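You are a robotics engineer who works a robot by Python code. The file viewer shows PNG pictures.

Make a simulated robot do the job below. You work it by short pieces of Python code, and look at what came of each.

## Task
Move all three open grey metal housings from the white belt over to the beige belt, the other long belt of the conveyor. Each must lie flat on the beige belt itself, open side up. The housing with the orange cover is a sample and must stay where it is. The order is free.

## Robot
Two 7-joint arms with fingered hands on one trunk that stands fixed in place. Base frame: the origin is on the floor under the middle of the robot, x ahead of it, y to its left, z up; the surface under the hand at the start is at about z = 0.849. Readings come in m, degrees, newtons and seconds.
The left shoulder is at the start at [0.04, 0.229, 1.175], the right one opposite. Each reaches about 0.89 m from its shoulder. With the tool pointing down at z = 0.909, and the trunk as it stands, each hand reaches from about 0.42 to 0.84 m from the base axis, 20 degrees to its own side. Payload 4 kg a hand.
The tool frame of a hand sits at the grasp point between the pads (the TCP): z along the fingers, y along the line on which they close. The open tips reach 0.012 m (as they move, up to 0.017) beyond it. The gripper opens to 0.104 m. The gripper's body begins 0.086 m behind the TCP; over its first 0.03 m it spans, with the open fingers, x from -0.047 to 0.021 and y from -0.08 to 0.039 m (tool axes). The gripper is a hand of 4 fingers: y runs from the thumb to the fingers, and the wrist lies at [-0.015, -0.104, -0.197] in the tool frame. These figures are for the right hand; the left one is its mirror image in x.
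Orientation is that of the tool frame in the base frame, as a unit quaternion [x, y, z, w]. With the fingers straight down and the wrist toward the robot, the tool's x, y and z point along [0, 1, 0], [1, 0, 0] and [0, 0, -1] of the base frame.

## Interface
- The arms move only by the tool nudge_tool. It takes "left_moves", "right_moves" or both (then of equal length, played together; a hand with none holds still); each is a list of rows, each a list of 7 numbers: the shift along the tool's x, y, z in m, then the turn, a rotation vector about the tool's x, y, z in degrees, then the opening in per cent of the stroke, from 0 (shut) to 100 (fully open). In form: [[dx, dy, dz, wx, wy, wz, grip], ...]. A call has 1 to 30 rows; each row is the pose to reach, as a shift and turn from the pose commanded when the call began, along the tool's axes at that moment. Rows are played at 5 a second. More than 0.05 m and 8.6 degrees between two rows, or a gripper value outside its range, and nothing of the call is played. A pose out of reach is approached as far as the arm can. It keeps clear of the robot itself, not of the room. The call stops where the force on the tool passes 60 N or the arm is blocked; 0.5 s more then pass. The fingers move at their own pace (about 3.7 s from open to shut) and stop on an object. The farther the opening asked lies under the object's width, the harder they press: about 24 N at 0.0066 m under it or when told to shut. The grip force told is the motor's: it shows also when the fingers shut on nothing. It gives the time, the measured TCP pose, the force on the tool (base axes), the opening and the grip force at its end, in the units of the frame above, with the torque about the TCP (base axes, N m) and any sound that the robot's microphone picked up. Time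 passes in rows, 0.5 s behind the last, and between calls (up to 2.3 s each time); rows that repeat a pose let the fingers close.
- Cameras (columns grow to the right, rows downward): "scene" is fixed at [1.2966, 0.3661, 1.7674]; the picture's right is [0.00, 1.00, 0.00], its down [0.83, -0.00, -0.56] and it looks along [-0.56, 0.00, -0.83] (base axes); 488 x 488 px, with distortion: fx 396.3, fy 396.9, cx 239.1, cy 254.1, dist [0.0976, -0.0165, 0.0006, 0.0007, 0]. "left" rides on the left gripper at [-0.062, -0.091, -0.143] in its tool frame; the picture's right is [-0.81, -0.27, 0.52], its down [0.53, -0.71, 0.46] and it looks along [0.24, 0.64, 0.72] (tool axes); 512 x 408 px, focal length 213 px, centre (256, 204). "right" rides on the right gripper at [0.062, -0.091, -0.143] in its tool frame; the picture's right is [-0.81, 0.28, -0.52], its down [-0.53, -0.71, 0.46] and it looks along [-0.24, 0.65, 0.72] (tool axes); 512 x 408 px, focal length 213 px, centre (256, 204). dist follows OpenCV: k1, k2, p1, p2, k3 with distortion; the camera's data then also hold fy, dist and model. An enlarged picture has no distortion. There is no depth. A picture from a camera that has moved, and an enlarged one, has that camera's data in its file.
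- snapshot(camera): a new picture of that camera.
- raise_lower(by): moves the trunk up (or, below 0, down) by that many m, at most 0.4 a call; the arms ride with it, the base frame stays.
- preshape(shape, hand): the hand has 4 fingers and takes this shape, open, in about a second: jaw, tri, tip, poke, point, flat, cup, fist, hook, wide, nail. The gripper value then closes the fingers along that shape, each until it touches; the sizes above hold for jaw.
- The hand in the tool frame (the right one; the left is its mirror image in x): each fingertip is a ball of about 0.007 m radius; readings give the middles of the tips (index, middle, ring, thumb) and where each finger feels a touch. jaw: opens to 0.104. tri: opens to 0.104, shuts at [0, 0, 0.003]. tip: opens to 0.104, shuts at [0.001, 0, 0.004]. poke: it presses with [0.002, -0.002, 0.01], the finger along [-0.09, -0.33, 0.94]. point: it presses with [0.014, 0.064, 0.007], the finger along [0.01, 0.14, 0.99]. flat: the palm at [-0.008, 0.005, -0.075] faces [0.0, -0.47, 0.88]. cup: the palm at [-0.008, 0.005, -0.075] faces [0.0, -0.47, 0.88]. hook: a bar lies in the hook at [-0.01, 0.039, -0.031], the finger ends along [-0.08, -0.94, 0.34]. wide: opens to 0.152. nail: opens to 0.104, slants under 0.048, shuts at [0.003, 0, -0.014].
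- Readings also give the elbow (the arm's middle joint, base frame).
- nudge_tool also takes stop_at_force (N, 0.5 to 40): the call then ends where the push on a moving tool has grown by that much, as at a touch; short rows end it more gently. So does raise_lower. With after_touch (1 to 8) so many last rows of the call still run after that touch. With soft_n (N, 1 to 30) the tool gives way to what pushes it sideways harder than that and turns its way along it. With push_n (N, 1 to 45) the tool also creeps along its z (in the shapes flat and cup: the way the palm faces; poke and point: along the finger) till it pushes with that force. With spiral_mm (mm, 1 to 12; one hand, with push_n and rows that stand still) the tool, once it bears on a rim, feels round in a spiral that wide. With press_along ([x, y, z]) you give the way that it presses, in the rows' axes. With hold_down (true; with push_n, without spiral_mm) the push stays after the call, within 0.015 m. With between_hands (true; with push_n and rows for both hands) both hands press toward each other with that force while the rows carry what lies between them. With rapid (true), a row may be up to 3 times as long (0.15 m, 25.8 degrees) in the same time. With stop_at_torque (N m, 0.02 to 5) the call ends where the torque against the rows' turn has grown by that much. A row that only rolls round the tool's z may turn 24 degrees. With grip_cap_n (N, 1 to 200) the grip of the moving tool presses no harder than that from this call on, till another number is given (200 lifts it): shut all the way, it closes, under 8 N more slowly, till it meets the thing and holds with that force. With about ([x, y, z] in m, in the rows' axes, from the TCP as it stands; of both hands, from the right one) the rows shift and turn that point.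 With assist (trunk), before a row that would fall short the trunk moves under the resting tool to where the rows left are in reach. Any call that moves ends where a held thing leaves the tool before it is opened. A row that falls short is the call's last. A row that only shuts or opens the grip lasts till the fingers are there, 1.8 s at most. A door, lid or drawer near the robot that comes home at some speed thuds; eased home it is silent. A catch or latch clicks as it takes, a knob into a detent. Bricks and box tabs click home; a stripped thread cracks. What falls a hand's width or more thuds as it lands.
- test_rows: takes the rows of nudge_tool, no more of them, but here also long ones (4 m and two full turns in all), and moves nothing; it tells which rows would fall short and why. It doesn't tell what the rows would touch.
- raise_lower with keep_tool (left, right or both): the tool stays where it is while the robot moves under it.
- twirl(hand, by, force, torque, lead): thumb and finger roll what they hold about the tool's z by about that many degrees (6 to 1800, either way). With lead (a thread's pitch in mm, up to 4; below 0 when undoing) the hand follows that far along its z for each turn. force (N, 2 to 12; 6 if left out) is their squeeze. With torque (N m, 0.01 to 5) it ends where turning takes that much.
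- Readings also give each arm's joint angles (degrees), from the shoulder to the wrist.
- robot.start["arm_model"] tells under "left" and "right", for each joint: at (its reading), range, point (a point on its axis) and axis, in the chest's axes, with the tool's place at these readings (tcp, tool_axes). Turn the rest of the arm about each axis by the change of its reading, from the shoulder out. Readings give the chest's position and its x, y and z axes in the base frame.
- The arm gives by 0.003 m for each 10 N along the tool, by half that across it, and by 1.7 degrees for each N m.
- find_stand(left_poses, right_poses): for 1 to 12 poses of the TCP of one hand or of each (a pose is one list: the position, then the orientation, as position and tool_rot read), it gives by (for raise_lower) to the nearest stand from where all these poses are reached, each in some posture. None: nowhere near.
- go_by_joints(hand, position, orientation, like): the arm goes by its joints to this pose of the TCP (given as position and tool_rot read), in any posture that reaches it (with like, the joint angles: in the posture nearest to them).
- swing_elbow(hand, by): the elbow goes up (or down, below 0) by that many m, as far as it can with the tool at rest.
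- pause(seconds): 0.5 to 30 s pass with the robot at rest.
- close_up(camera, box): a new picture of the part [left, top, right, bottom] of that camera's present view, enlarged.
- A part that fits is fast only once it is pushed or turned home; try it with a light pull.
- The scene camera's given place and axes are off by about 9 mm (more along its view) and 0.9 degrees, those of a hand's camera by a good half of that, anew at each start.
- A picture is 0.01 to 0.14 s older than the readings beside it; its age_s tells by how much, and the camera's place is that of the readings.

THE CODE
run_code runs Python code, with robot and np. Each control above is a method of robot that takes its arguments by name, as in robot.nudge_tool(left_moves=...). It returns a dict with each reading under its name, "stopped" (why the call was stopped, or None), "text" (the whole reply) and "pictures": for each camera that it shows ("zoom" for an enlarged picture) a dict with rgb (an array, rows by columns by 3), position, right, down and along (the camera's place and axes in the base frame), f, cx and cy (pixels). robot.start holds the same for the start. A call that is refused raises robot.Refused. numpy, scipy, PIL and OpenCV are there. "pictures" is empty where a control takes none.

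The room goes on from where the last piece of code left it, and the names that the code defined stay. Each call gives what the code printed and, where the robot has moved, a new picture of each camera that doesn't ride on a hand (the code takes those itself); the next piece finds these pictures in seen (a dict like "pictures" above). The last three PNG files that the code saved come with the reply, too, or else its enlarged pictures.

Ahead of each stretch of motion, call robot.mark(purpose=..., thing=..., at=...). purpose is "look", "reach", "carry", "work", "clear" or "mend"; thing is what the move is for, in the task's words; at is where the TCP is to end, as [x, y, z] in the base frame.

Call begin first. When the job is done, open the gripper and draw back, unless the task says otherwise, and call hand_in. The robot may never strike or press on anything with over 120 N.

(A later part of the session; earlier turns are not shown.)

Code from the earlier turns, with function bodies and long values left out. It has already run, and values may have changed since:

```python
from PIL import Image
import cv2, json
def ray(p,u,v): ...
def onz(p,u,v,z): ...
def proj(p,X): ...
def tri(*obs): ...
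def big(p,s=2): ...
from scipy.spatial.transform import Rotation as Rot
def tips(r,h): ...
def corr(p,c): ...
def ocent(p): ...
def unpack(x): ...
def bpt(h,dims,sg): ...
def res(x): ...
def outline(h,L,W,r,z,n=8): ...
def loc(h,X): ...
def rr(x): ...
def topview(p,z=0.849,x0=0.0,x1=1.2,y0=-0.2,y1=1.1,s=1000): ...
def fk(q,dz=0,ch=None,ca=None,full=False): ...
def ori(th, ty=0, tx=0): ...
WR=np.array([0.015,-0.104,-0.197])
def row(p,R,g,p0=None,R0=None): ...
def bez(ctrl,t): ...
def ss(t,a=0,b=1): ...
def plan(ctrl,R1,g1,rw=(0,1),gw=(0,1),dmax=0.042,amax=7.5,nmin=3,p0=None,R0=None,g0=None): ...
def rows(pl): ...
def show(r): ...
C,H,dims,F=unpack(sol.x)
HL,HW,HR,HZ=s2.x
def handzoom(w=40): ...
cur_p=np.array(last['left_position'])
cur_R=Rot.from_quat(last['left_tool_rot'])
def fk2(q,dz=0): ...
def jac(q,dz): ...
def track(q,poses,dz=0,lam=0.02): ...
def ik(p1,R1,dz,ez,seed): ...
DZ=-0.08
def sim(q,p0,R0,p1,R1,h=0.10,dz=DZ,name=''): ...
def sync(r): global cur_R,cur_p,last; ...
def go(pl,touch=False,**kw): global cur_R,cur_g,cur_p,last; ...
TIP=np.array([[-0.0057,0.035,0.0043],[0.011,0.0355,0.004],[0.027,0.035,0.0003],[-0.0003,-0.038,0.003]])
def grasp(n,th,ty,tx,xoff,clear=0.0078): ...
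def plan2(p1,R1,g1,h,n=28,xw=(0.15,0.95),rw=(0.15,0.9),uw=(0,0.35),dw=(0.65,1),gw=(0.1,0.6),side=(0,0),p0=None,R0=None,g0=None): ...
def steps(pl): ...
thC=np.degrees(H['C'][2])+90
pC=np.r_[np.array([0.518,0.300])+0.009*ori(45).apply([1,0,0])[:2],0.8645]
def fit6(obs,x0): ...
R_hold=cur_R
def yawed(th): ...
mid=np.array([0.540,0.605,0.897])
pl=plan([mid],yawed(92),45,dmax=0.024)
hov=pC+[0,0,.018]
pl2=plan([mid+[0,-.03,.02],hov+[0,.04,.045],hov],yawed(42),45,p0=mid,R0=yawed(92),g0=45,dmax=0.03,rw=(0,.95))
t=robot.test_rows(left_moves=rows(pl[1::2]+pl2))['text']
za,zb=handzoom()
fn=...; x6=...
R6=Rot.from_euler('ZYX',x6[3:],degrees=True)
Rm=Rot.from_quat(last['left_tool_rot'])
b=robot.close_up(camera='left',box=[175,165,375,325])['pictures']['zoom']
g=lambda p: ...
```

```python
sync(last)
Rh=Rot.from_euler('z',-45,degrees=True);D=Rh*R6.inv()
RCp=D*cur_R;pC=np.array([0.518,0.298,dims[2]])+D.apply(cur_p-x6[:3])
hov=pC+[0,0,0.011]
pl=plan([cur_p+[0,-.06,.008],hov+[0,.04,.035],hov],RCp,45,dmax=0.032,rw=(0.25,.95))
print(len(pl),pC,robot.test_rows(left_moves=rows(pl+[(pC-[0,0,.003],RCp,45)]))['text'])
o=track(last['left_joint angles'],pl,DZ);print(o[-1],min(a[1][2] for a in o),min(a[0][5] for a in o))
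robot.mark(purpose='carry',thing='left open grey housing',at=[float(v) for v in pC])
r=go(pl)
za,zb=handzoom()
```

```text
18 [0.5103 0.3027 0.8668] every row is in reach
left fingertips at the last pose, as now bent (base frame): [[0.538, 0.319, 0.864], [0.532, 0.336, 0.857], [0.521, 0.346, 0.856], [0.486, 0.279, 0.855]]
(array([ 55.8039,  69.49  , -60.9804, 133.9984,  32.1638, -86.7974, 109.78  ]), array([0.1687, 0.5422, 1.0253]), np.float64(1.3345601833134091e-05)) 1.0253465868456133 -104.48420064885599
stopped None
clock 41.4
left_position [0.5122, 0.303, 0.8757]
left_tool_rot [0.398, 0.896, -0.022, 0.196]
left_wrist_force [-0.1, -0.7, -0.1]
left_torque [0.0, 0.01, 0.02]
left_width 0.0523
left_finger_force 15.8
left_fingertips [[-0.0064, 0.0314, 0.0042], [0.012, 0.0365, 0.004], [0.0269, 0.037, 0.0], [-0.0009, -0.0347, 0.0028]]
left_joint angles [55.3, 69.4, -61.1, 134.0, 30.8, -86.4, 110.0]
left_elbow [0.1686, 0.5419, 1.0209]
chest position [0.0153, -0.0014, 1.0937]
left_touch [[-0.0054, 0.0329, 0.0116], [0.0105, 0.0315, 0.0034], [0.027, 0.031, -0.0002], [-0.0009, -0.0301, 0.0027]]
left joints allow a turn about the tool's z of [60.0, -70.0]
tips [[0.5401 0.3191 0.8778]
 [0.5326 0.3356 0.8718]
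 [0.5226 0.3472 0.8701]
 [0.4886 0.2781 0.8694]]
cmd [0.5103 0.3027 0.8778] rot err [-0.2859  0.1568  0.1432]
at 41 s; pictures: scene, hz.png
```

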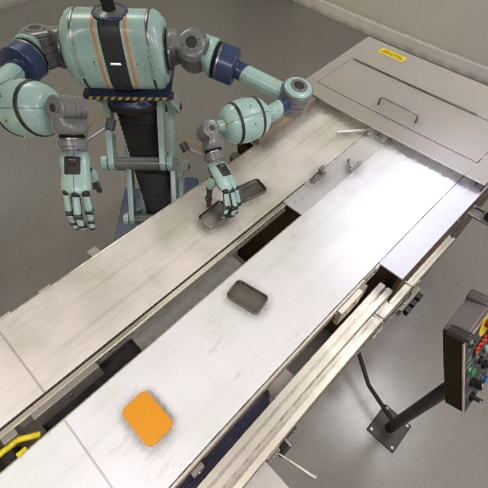

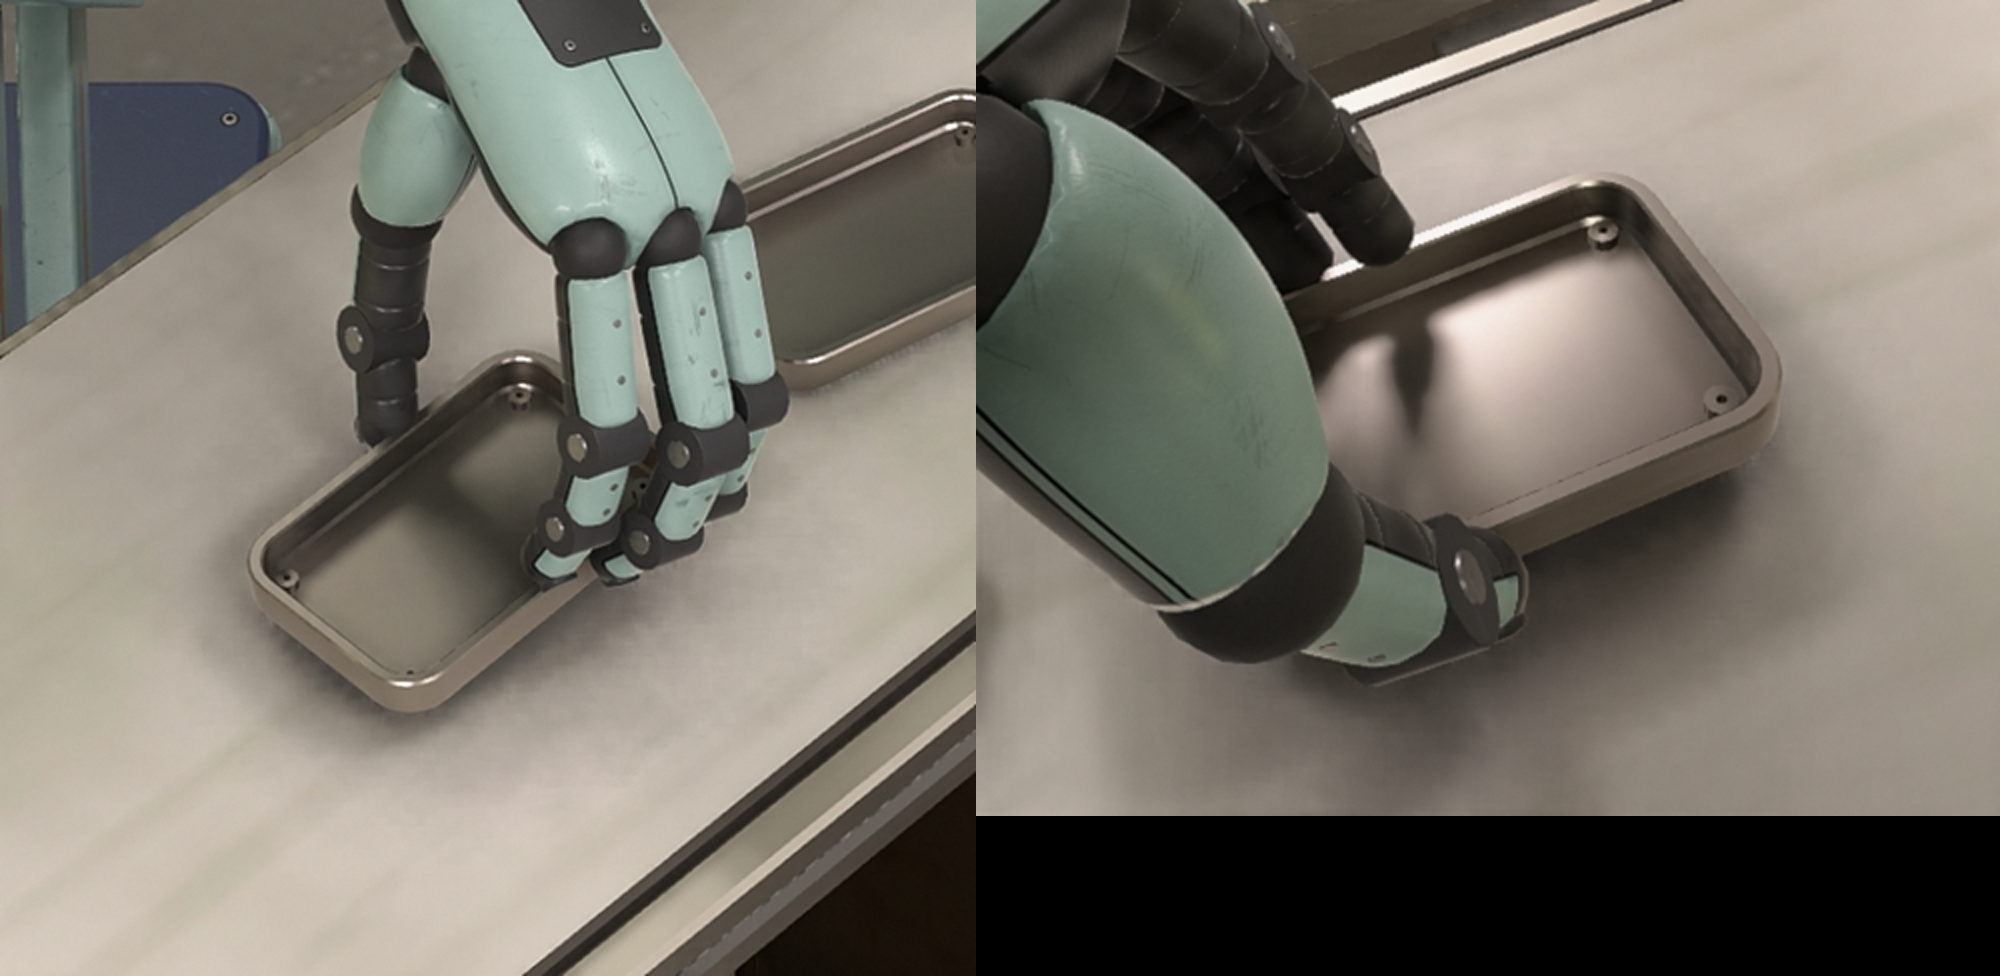

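```python
pl=[(pC+[0,0,z],RCp,45) for z in (0.0085,0.006,0.004,0.0025,0.0015,0.0005,-0.0005,-0.0015,-0.0025)]
r=go(pl,touch=True,stop_at_force=2.5)
if r['stopped'] or r['left_wrist_force'][2]>1:
    robot.mark(purpose='clear',thing='left open grey housing',at=[float(v) for v in cur_p+[0,0,.05]])
    r=go([(cur_p.copy(),cur_R,77)])
za,zb=handzoom()
```

```text
stopped stopped in row 9 (left hand): the force on the tool changed by as much as was asked; the commanded pose now lies on the row's line, as far along as the tool got
clock 43.7
left_position [0.5115, 0.3039, 0.8659]
left_tool_rot [0.397, 0.896, -0.024, 0.196]
left_wrist_force [-0.1, 0.2, 0.2]
left_torque [0.03, -0.02, -0.02]
left_width 0.0525
left_finger_force 15.8
left_fingertips [[-0.0064, 0.0314, 0.0042], [0.012, 0.0365, 0.004], [0.0269, 0.037, 0.0], [-0.0009, -0.0347, 0.0028]]
left_joint angles [54.0, 69.2, -61.6, 133.5, 29.2, -85.5, 110.7]
left_elbow [0.1684, 0.5391, 1.0172]
chest position [0.0151, -0.0014, 1.0937]
left_touch [[-0.0059, 0.0333, 0.0109], [0.0107, 0.0323, 0.004], [0.0267, 0.0318, 0.0001], [-0.0004, -0.0299, 0.0034]]
left joints allow a turn about the tool's z of [60.0, -70.0]
stopped in row 9 (left hand) the force on the tool changed by as much as was asked; the commanded pose now lies on the row's line, as far along as the tool got
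tips [[0.5394 0.32   0.8679]
 [0.5319 0.3365 0.8619]
 [0.5218 0.3481 0.8601]
 [0.488  0.279  0.8597]]
cmd [0.5103 0.3027 0.8643] rot err [-0.103   0.0629 -0.0044] 

stopped None
clock 45.4
left_position [0.5109, 0.3033, 0.8654]
left_tool_rot [0.397, 0.896, -0.024, 0.196]
left_wrist_force [-0.9, -1.2, 1.1]
left_torque [-0.04, 0.06, 0.01]
left_width 0.0809
left_finger_force 0.1
left_fingertips [[-0.0056, 0.0466, 0.0041], [0.0114, 0.0469, 0.0037], [0.0281, 0.0477, -0.0011], [0.0004, -0.0524, 0.0019]]
left_joint angles [54.0, 69.2, -61.6, 133.6, 29.4, -85.5, 110.7]
left_elbow [0.167, 0.541, 1.0193]
chest position [0.015, -0.0014, 1.0938]
left_mean force [0.22, 0.31, 0.59]
left_touch [None, None, None, [0.0041, -0.0593, 0.0088]]
right_mean force [0.0, -0.27, 0.12]
left joints allow a turn about the tool's z of [60.0, -70.0]
tips [[0.5493 0.3304 0.8689]
 [0.539  0.3426 0.863 ]
 [0.5279 0.3559 0.8614]
 [0.4735 0.2674 0.8576]]
cmd [0.5115 0.3039 0.8659] rot err [0. 0. 0.]
at 45 s; pictures: scene, hz.png
```

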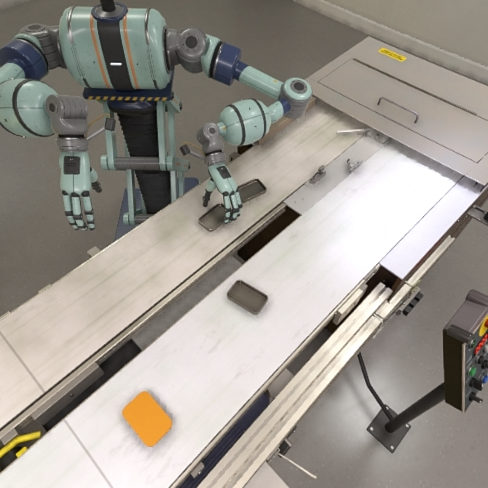

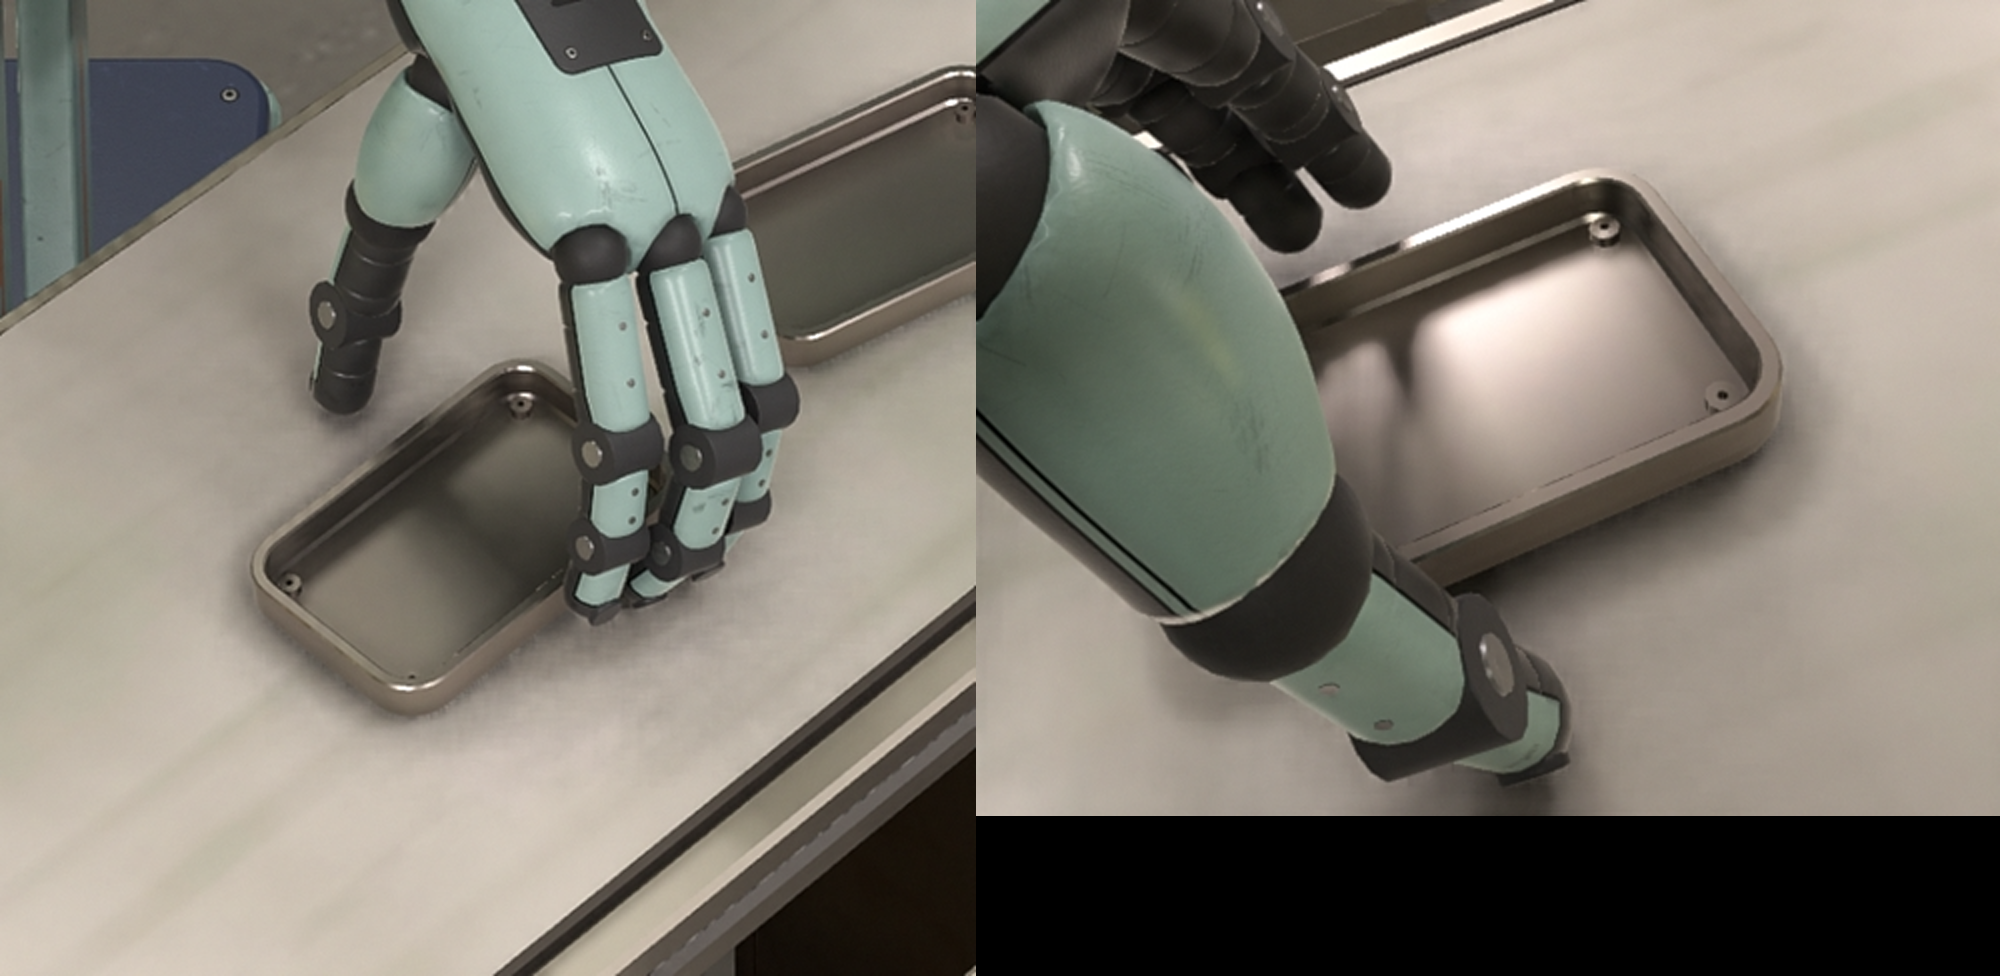

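```python
thA=np.degrees(H['A'][2])-90
gA,RA=grasp('A',thA,-22,1.5,-0.001,clear=0.0095)
preA=gA+[-0.004,0,0.05]
plA=plan([cur_p+[0,0,.07],cur_p+[0,0,.09],preA+[-.03,-.01,.04],preA],RA,77,rw=(.18,.95),dmax=0.04,amax=8)
print(len(plA),np.linalg.norm(gA+RA.apply(WR)-[.04,.229,1.094]),robot.test_rows(left_moves=rows(plA+[(gA+[0,0,.02],RA,77),(gA-[0,0,.002],RA,77)]))['text'])
print('lowest tips',[round((p+R.apply(TIP*[1,1.35,1]))[:,2].min(),3) for p,R,g in plA])
o=track(last['left_joint angles'],plA+[(gA,RA)],DZ);print(o[-1],min(a[1][2] for a in o))
for th2 in (-34.4,-20,0):
    RAp=ori(th2,-22,1.5);pA=np.array([0.622,0.192,gA[2]]);hov=pA+[0,0,.015]
    pl2=plan([gA+[0,0,.06],gA+[0,0,.07],hov+[0,0,.06],hov+[0,0,.04],hov],RAp,45,p0=gA,R0=RA,g0=45)
    o2=track(o[-1][0],pl2,DZ);print(th2,o2[-1],min(a[1][2] for a in o2))
    print(robot.test_rows(left_moves=rows(plA[1::3]+[(preA,RA,77),(gA,RA,77)]+pl2+[(pA,RAp,45)]))['text'][:150])
```

```text
21 0.6535533912222886 every row is in reach
left fingertips at the last pose, as now bent (base frame): [[0.828, 0.36, 0.857], [0.837, 0.372, 0.863], [0.846, 0.384, 0.874], [0.749, 0.42, 0.858]]
lowest tips [np.float64(0.859), np.float64(0.864), np.float64(0.872), np.float64(0.881), np.float64(0.891), np.float64(0.901), np.float64(0.909), np.float64(0.917), np.float64(0.923), np.float64(0.927), np.float64(0.93), np.float64(0.931), np.float64(0.931), np.float64(0.929), np.float64(0.927), np.float64(0.924), np.float64(0.92), np.float64(0.916), np.float64(0.913), np.float64(0.91), np.float64(0.909)]
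(array([ 77.8089,  33.4693, -64.2916,  40.578 ,  73.2322, -50.8294, -38.9959]), array([0.3385, 0.396 , 1.044 ]), np.float64(3.14477603120742e-05)) 1.021574465411921
-34.4 (array([ 73.1465,  45.3452, -71.8699, 106.0698,  46.5418, -70.6418,  19.7649]), array([0.2942, 0.4536, 1.0279]), np.float64(1.1167031204436397e-05)) 1.0278731848212523
every row is in reach
left fingertips at the last pose, as now bent (base frame): [[0.658, 0.162, 0.858], [0.667, 0.174, 0.865], [0.676, 0.186, 0.875]
-20 (array([ 74.7601,  41.242 , -74.0118, 105.2146,  40.3212, -81.0576,  34.6326]), array([0.3108, 0.434 , 1.0299]), np.float64(1.1516982013531745e-05)) 1.02989889331476
every row is in reach
left fingertips at the last pose, as now bent (base frame): [[0.664, 0.171, 0.858], [0.67, 0.186, 0.865], [0.676, 0.199, 0.875],
0 (array([ 76.6682,  34.4899, -76.1195, 100.2839,  36.4176, -95.4228,  51.204 ]), array([0.3343, 0.3996, 1.0327]), np.float64(1.7386163823970315e-05)) 1.0327430284251113
every row is in reach
left fingertips at the last pose, as now bent (base frame): [[0.668, 0.187, 0.858], [0.669, 0.203, 0.865], [0.669, 0.217, 0.875]
at 45 s; pictures: scene
```

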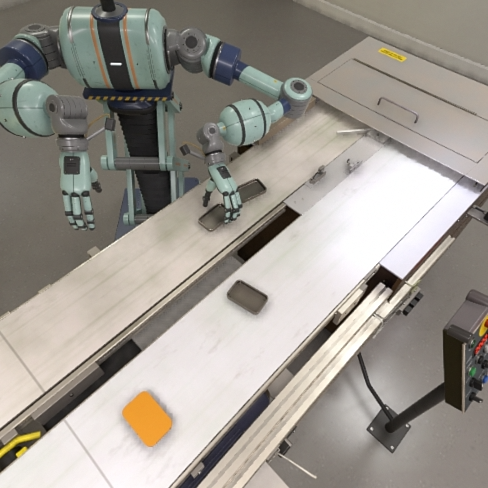

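```python
plA=plan([cur_p+[0,0,.07],cur_p+[0,0,.09],preA+[-.03,-.01,.04],preA],RA,100,rw=(.18,.95),gw=(.25,.8),dmax=0.04,amax=8)
robot.mark(purpose='reach',thing='right open grey housing',at=[float(v) for v in gA])
r=go(plA)
r=robot.preshape(shape='tip',hand='left');show(r);last=r
for X in tips(r,'left'): print(loc(H['A'],X))
za,zb=handzoom(48)
L3=robot.snapshot(camera='left')['pictures']['left']
im=big(L3).copy()
cv2.polylines(im,[(2*proj(corr(L3,C['l']),outline(H['A'],HL,HW,HR,HZ))).round().astype(np.int32)],True,(255,0,0),1)
Image.fromarray(im).save('l2.png')
```

```text
stopped None
clock 50.0
left_position [0.7866, 0.3886, 0.913]
left_tool_rot [0.867, 0.461, 0.173, -0.078]
left_wrist_force [0.4, 0.0, 0.4]
left_torque [0.01, 0.0, -0.02]
left_width 0.0979
left_finger_force 0.1
left_fingertips [[-0.0057, 0.0567, 0.0021], [0.0103, 0.0585, 0.0043], [0.0281, 0.0591, -0.0005], [0.0001, -0.0593, 0.002]]
left_joint angles [81.7, 35.7, -63.6, 45.5, 71.7, -56.1, -35.4]
left_elbow [0.333, 0.4091, 1.0631]
chest position [0.0148, -0.0008, 1.092]
left joints allow a turn about the tool's z of [10.0, -100.0]
tips [[0.831  0.3529 0.9103]
 [0.8412 0.3649 0.9143]
 [0.8498 0.3769 0.9253]
 [0.7381 0.4226 0.9097]]
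cmd [0.7883 0.3899 0.9137] rot err [ 0.1769 -0.1606 -0.1437] 

stopped None
clock 50.9
left_position [0.7865, 0.3891, 0.9129]
left_tool_rot [0.868, 0.459, 0.173, -0.077]
left_wrist_force [-0.1, 0.9, -1.0]
left_torque [-0.04, 0.02, -0.02]
left_width 0.0991
left_finger_force 0.2
left_fingertips [[-0.0012, 0.0579, 0.0034], [0.0089, -0.0028, -0.0458], [0.0248, -0.0061, -0.0517], [0.0001, -0.0596, 0.0021]]
left_joint angles [81.5, 35.8, -63.5, 45.5, 71.9, -55.9, -35.9]
left_elbow [0.3346, 0.4077, 1.0643]
chest position [0.0145, -0.0006, 1.092]
tips [[0.8343 0.3564 0.9108]
 [0.7783 0.3841 0.9586]
 [0.7825 0.3965 0.9699]
 [0.738  0.4236 0.9095]]
[-0.0029 -0.0537]
[-0.0117  0.0082]
[0.0009 0.0118]
[-0.002   0.0638]
at 51 s; pictures: scene, hz.png, l2.png
```

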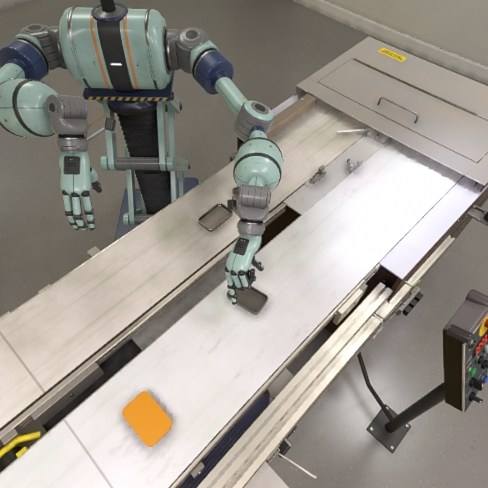

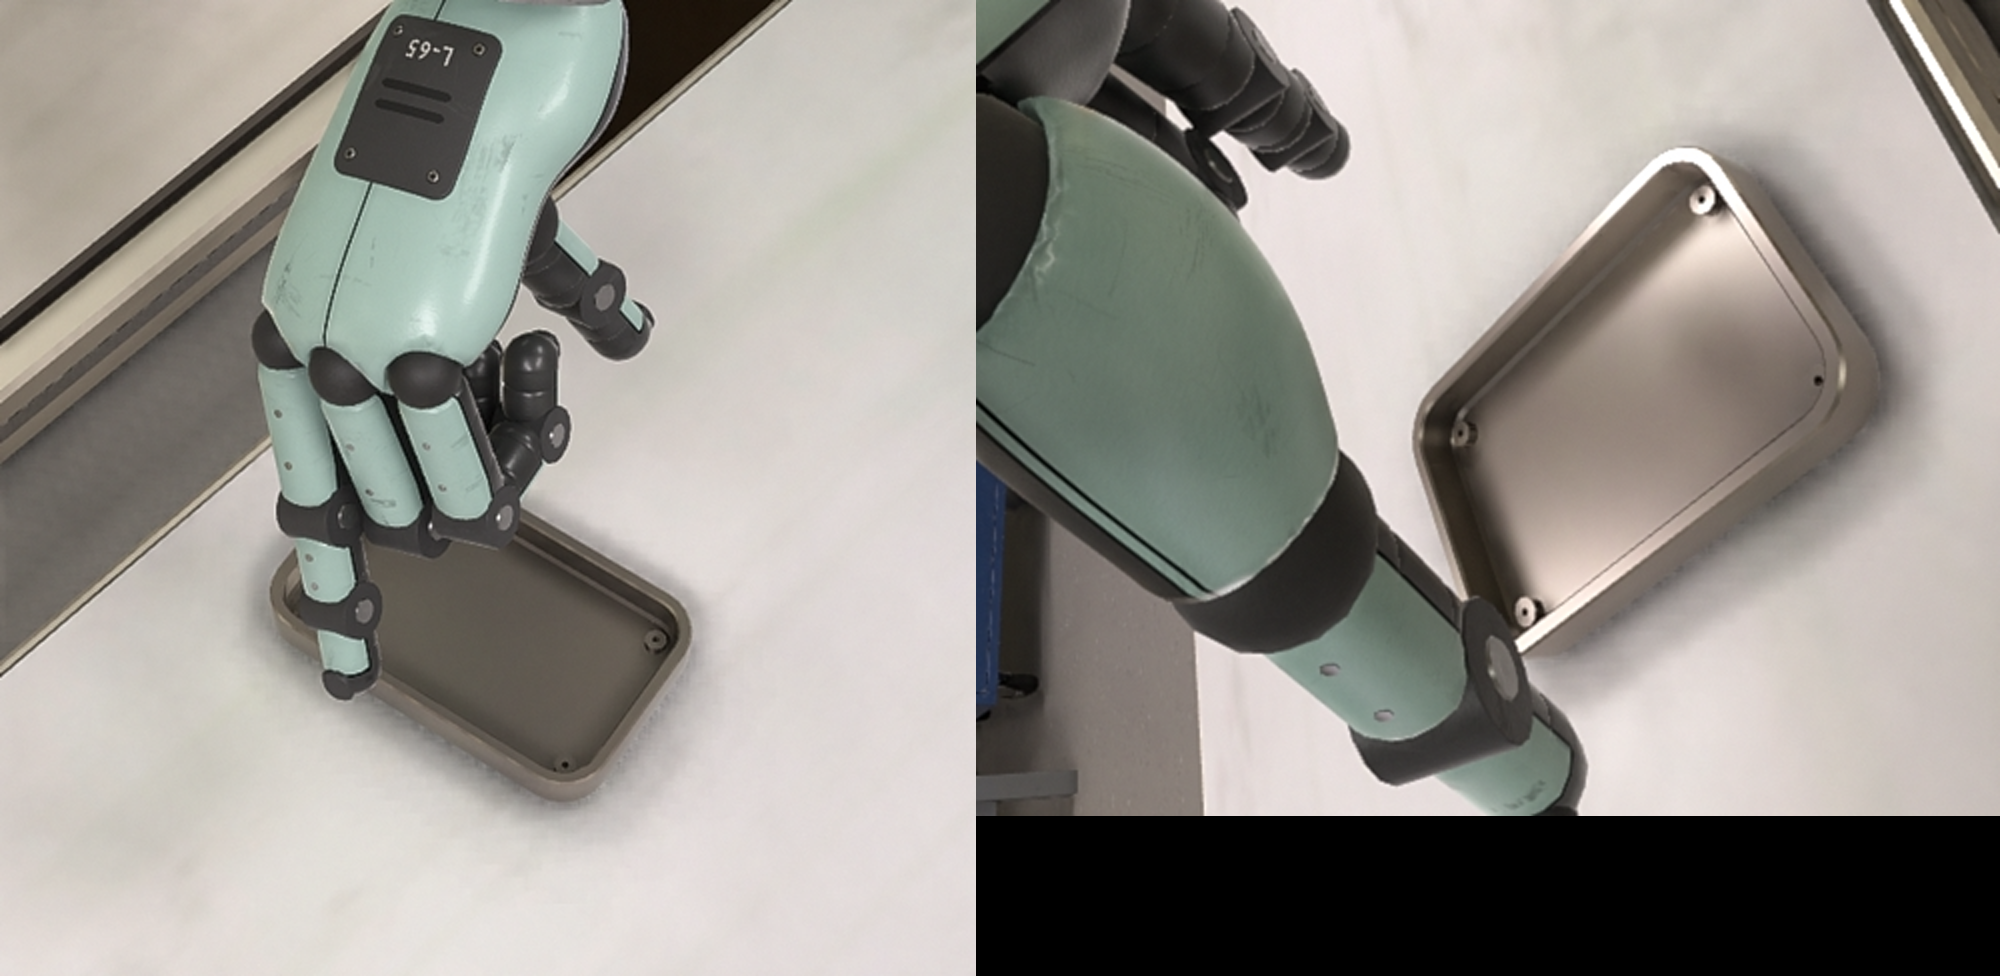

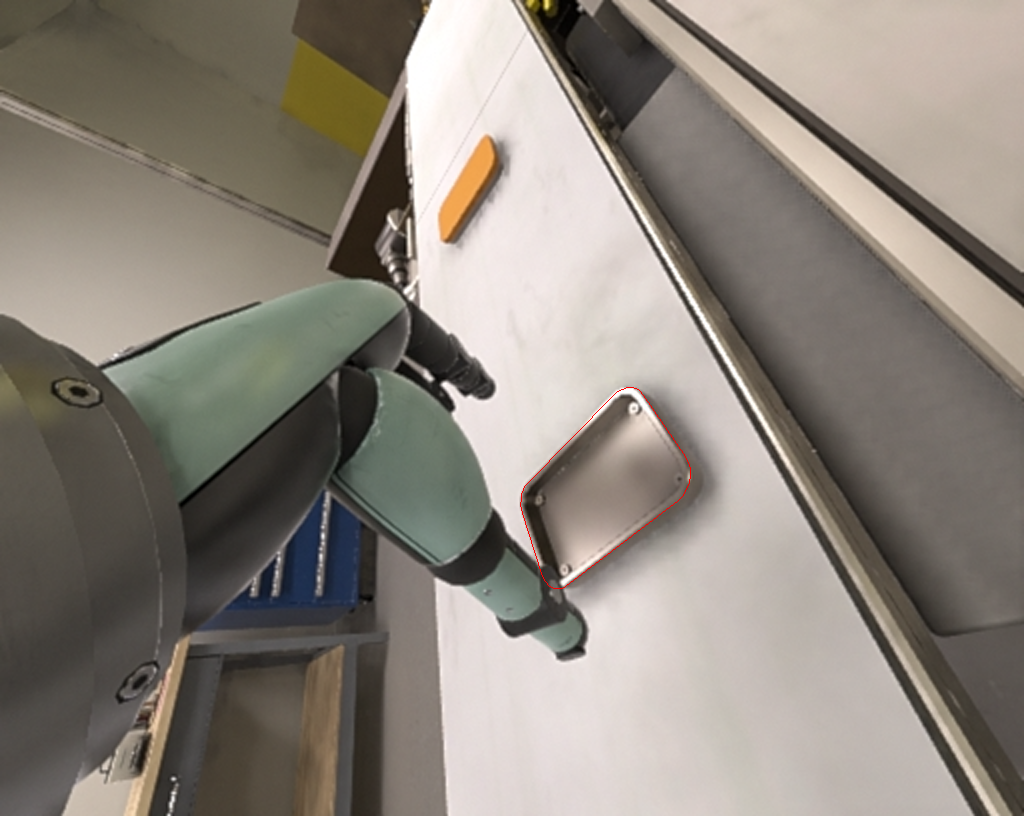

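```python
sync(last);cur_g=100
RA=ori(thA,-22,0.7)
gA=np.r_[H['A'][:2],0.8575]-RA.apply([-0.0003,-0.0008,0.0035])
print(gA,np.linalg.norm(gA+RA.apply(WR)-[.04,.229,1.094]),robot.test_rows(left_moves=[row(gA+[0,0,.018],RA,77),row(gA,RA,77)])['text'])
robot.mark(purpose='reach',thing='right open grey housing',at=[float(v) for v in gA])
r=go(plan([gA+[0,0,.02],gA],RA,77,dmax=0.009,rw=(0,.5),gw=(0,.5)),touch=True,stop_at_force=2.5)
for X in tips(r,'left')[[0,3]]: print(loc(H['A'],X))
za,zb=handzoom()
```

```text
[0.7917 0.3878 0.8609] 0.6542669613603473 every row is in reach
left fingertips at the last pose, as now bent (base frame): [[0.841, 0.355, 0.859], [0.785, 0.382, 0.908], [0.789, 0.395, 0.919], [0.744, 0.422, 0.859]]
stopped None
clock 53.8
left_position [0.7931, 0.3872, 0.8617]
left_tool_rot [0.868, 0.457, 0.173, -0.083]
left_wrist_force [0.0, -0.1, 1.7]
left_torque [0.03, 0.08, 0.04]
left_width 0.081
left_finger_force 0.1
left_fingertips [[0.0, 0.0473, 0.0038], [0.0089, -0.0037, -0.0469], [0.0253, -0.0066, -0.0564], [-0.0001, -0.0478, 0.0028]]
left_joint angles [77.7, 32.9, -62.8, 40.5, 71.4, -51.4, -39.0]
left_elbow [0.34, 0.3913, 1.0394]
chest position [0.0145, -0.0009, 1.092]
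left_touch [None, None, None, [-0.0037, -0.0548, 0.0112]]
left joints allow a turn about the tool's z of [0.0, -100.0]
tips [[0.8329 0.3615 0.8588]
 [0.7842 0.3819 0.9084]
 [0.7882 0.3933 0.9234]
 [0.7543 0.4151 0.8584]]
cmd [0.7917 0.3878 0.8609] rot err [-0.1563  0.1193  0.1064] 

[ 0.0005 -0.0496]
[0.0003 0.0455]
at 54 s; pictures: scene, hz.png
```

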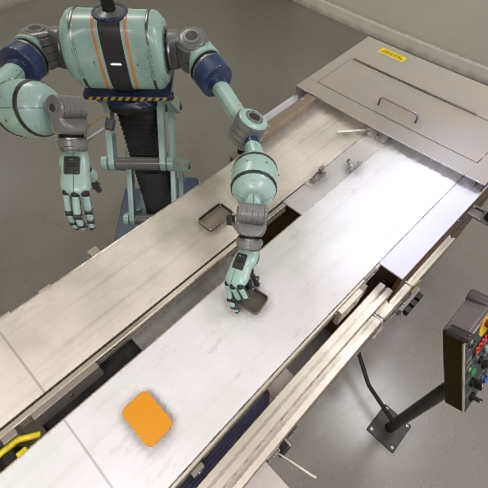

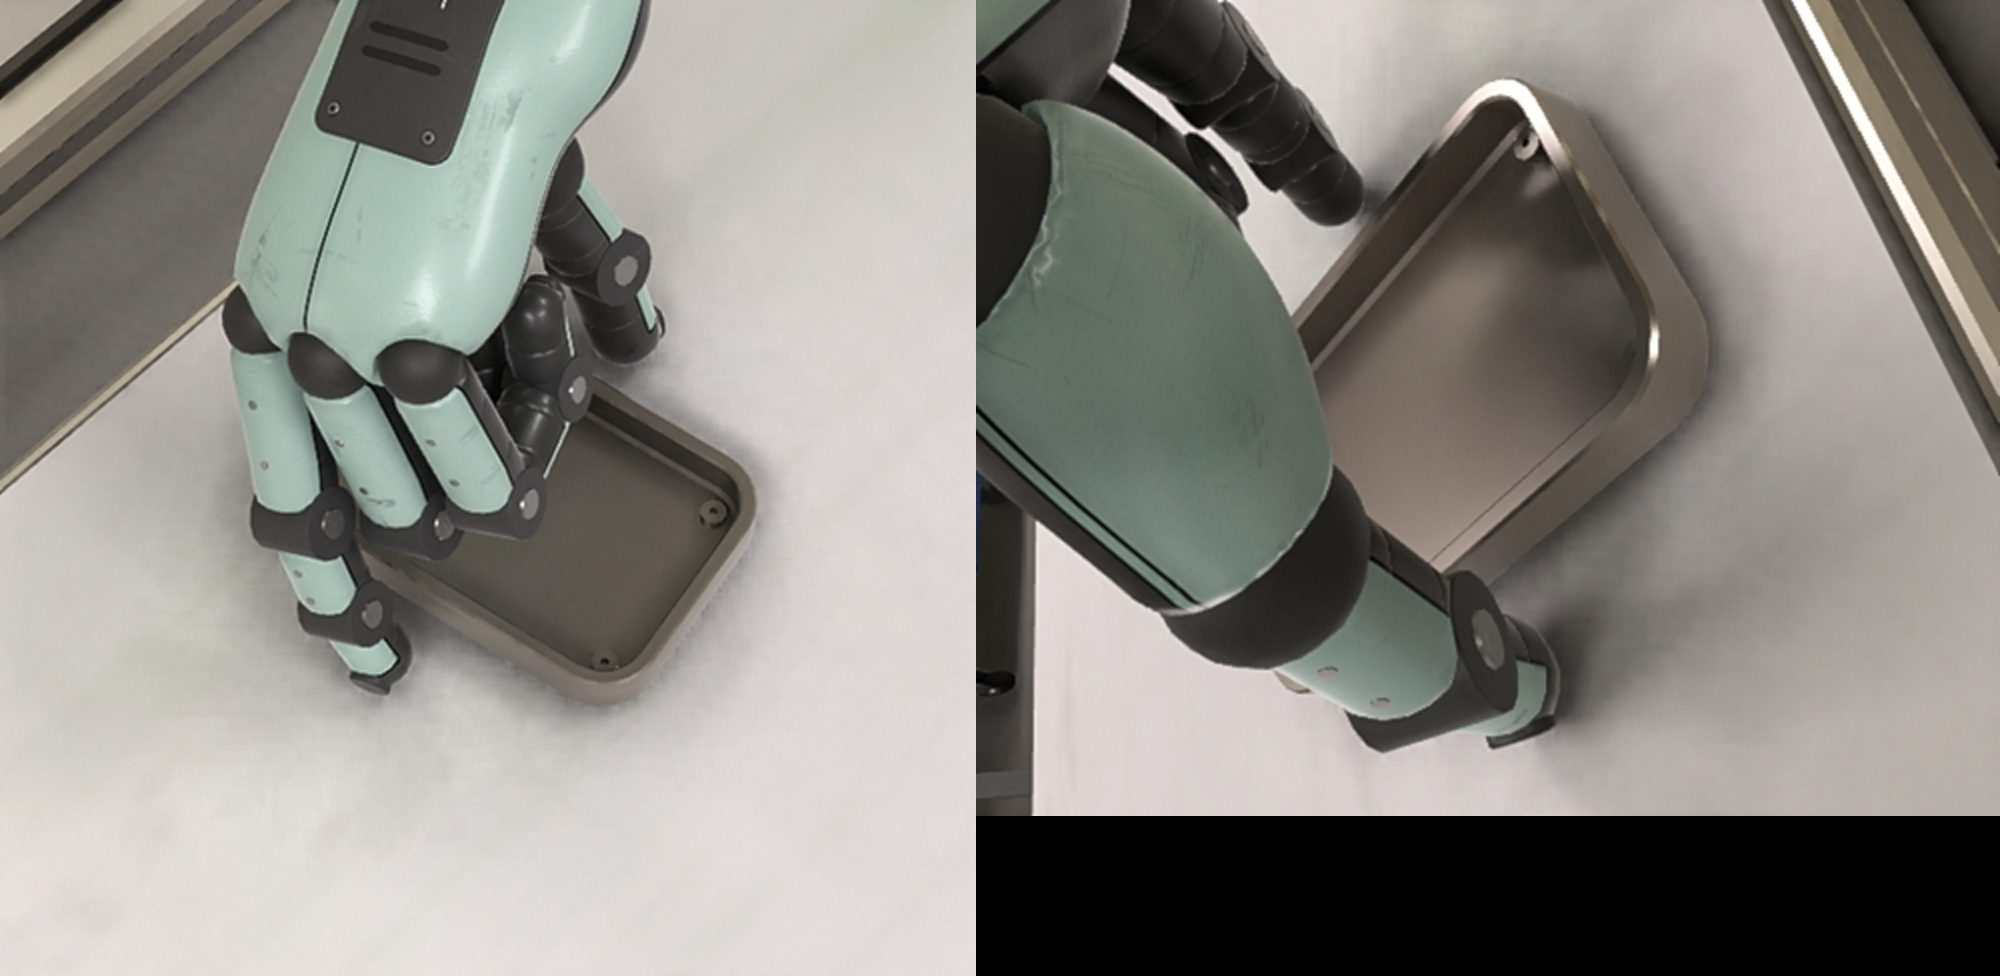

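```python
r=go([(cur_p.copy(),cur_R,45)],grip_cap_n=14)
zA0=robot.close_up(camera='left',box=[175,165,375,325])['pictures']['zoom']
tc=r.get('left_touch') or [None]*4
pA=np.array([0.622,0.192,0.8615])
if tc[0] is not None and tc[3] is not None and r['left_finger_force']>5:
    robot.mark(purpose='carry',thing='right open grey housing',at=[float(v) for v in pA])
    r=go(plan([cur_p+[0,0,.014],cur_p+[-.004,-.004,.025]],cur_R,45,dmax=0.009))
za,zb=handzoom()
g=lambda p:cv2.cvtColor(big(p),cv2.COLOR_RGB2GRAY)
Image.fromarray(np.dstack([g(zA0),g(zb),g(zb)])).save('d.png')
```

```text
stopped None
clock 55.3
left_position [0.7929, 0.3872, 0.8617]
left_tool_rot [0.868, 0.458, 0.173, -0.084]
left_wrist_force [-0.3, 0.0, 1.3]
left_torque [0.04, 0.09, 0.03]
left_width 0.0575
left_finger_force 13.7
left_fingertips [[0.0001, 0.0332, 0.0036], [0.0088, -0.0029, -0.0536], [0.0248, -0.0072, -0.0605], [0.0023, -0.0388, 0.0032]]
left_joint angles [77.8, 32.8, -62.8, 40.4, 71.4, -51.5, -39.0]
left_elbow [0.34, 0.3913, 1.0394]
chest position [0.0143, -0.0009, 1.092]
left_mean force [-0.74, 0.28, 1.58]
left_touch [[0.0006, 0.029, 0.0048], None, None, [0.0018, -0.0347, 0.004]]
right_mean force [0.01, 0.12, -0.08]
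left joints allow a turn about the tool's z of [0.0, -100.0]
tips [[0.8211 0.3696 0.8588]
 [0.7831 0.3793 0.9146]
 [0.7864 0.3919 0.927 ]
 [0.7628 0.4119 0.8591]]
cmd [0.7917 0.3878 0.8609] rot err [-0.037   0.1622  0.0266] 

stopped None
clock 56.7
left_position [0.789, 0.3842, 0.8872]
left_tool_rot [0.868, 0.458, 0.173, -0.082]
left_wrist_force [-1.0, -0.8, -0.4]
left_torque [-0.01, -0.02, -0.01]
left_width 0.0561
left_finger_force 14.1
left_fingertips [[0.0002, 0.0335, 0.004], [0.0093, -0.0019, -0.059], [0.026, -0.0037, -0.0657], [-0.0004, -0.0389, 0.0035]]
left_joint angles [79.2, 34.3, -62.7, 44.1, 70.2, -54.1, -36.2]
left_elbow [0.3379, 0.3997, 1.0528]
chest position [0.0147, -0.0008, 1.092]
left_touch [[-0.001, 0.029, 0.004], None, None, [0.0, -0.0338, 0.0032]]
left joints allow a turn about the tool's z of [0.0, -100.0]
tips [[0.8176 0.3666 0.8841]
 [0.779  0.3747 0.9453]
 [0.7847 0.3865 0.9578]
 [0.7575 0.407  0.8832]]
cmd [0.7877 0.3838 0.8859] rot err [-0.236   0.0571 -0.0128]
at 57 s; pictures: scene, hz.png, d.png
```

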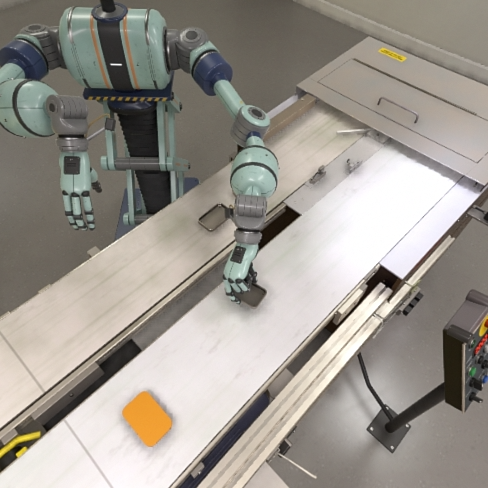

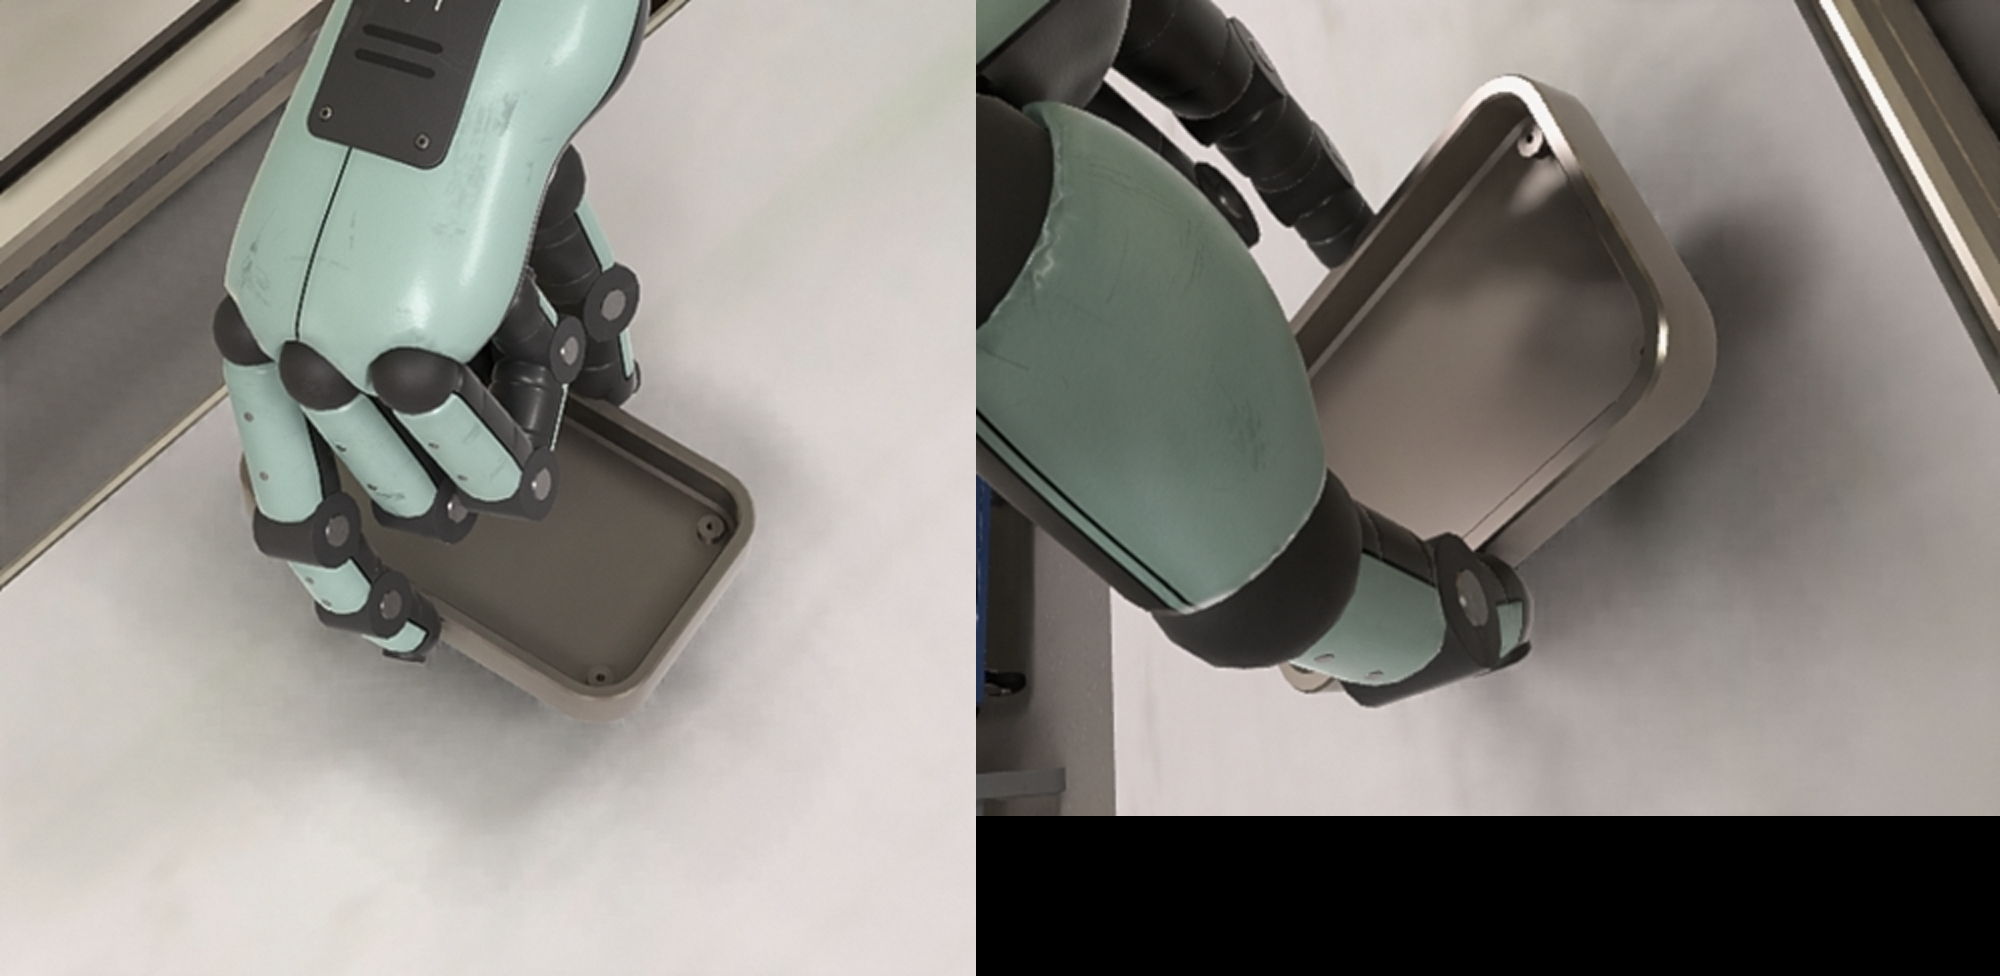

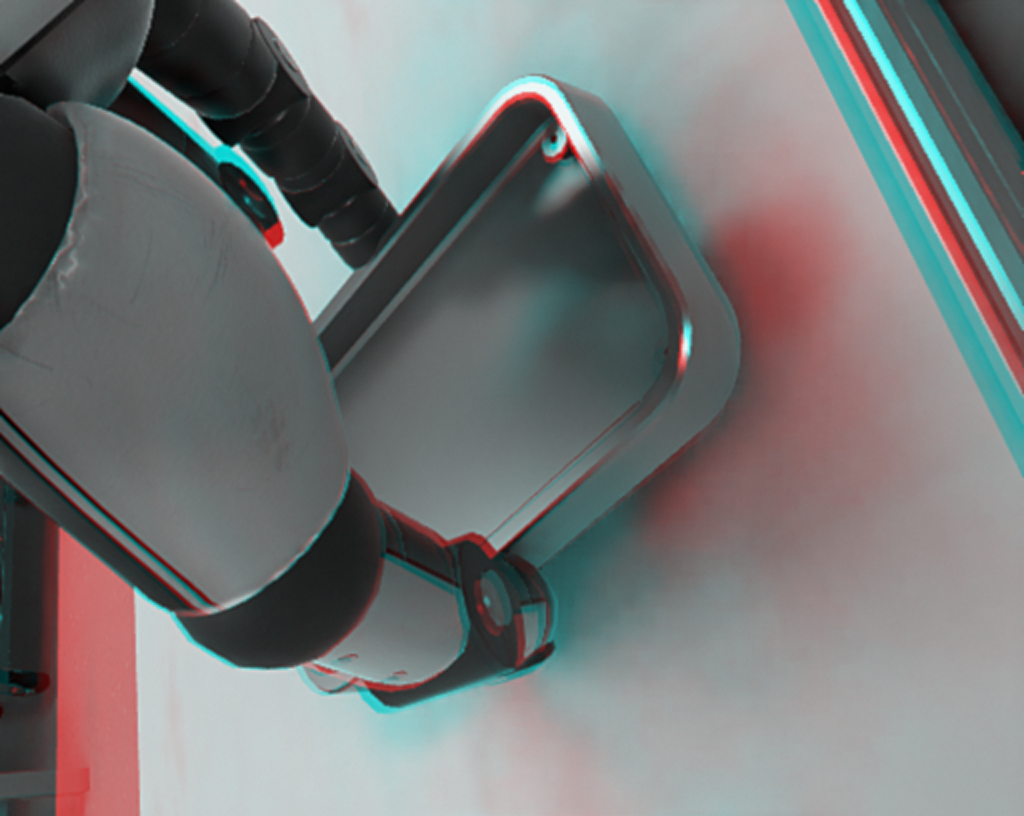

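```python
RAp=cur_R;hov=pA+[0,0,0.012]
pl=plan([cur_p+[-.02,-.02,.025],hov+[.01,.012,.045],hov],RAp,45,dmax=0.032)
dn=[(pA+[0,0,z],RAp,45) for z in (0.009,0.006,0.004,0.0025,0.0015,0.0005,-0.0005,-0.0015,-0.0025)]
t=robot.test_rows(left_moves=rows(pl+dn[-1:]))['text'];print(len(pl),t);assert t.startswith('every')
r=go(pl)
r=go(dn,touch=True,stop_at_force=2.5)
za,zb=handzoom()
```

```text
17 every row is in reach
left fingertips at the last pose, as now bent (base frame): [[0.653, 0.174, 0.855], [0.614, 0.182, 0.916], [0.619, 0.193, 0.929], [0.593, 0.215, 0.855]]
stopped None
clock 60.5
left_position [0.6239, 0.1909, 0.8733]
left_tool_rot [0.868, 0.459, 0.173, -0.083]
left_wrist_force [-0.2, -0.6, -0.1]
left_torque [0.01, 0.02, 0.01]
left_width 0.0572
left_finger_force 14.2
left_fingertips [[-0.0004, 0.0338, 0.0039], [0.0093, -0.0019, -0.059], [0.026, -0.0037, -0.0657], [0.0011, -0.0386, 0.0022]]
left_joint angles [72.4, 44.7, -71.7, 105.5, 45.3, -70.5, 19.4]
left_elbow [0.2952, 0.4504, 1.026]
chest position [0.0163, 0.0005, 1.0944]
left_touch [[-0.0012, 0.0312, 0.0045], None, None, [0.0004, -0.0331, 0.003]]
left joints allow a turn about the tool's z of [170.0, -80.0]
tips [[0.6524 0.1727 0.87  ]
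 [0.6139 0.1813 0.9314]
 [0.6196 0.1931 0.9439]
 [0.5931 0.2142 0.8711]]
cmd [0.622  0.192  0.8735] rot err [-0.1168  0.1    -0.0925] 

stopped stopped in row 7 (left hand): the force on the tool changed by as much as was asked; the commanded pose now lies on the row's line, as far along as the tool got
clock 62.5
left_position [0.6243, 0.1916, 0.8623]
left_tool_rot [0.868, 0.458, 0.172, -0.083]
left_wrist_force [-0.4, 0.4, -0.8]
left_torque [0.01, 0.06, -0.02]
left_width 0.0572
left_finger_force 13.6
left_fingertips [[-0.0004, 0.0338, 0.0039], [0.0093, -0.0019, -0.059], [0.026, -0.0037, -0.0657], [0.0003, -0.0378, 0.0031]]
left_joint angles [71.3, 44.7, -71.9, 105.3, 44.3, -69.7, 19.7]
left_elbow [0.2927, 0.4492, 1.0202]
chest position [0.0162, 0.0004, 1.0944]
left_touch [[-0.001, 0.03, 0.0043], None, None, [-0.0003, -0.0343, 0.0041]]
left joints allow a turn about the tool's z of [170.0, -80.0]
stopped in row 7 (left hand) the force on the tool changed by as much as was asked; the commanded pose now lies on the row's line, as far along as the tool got
tips [[0.6528 0.1733 0.859 ]
 [0.6144 0.182  0.9205]
 [0.6202 0.1938 0.9329]
 [0.594  0.2142 0.859 ]]
cmd [0.622 0.192 0.859] rot err [-0.084   0.0102  0.0165]
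at 62 s; pictures: scene, hz.png
```

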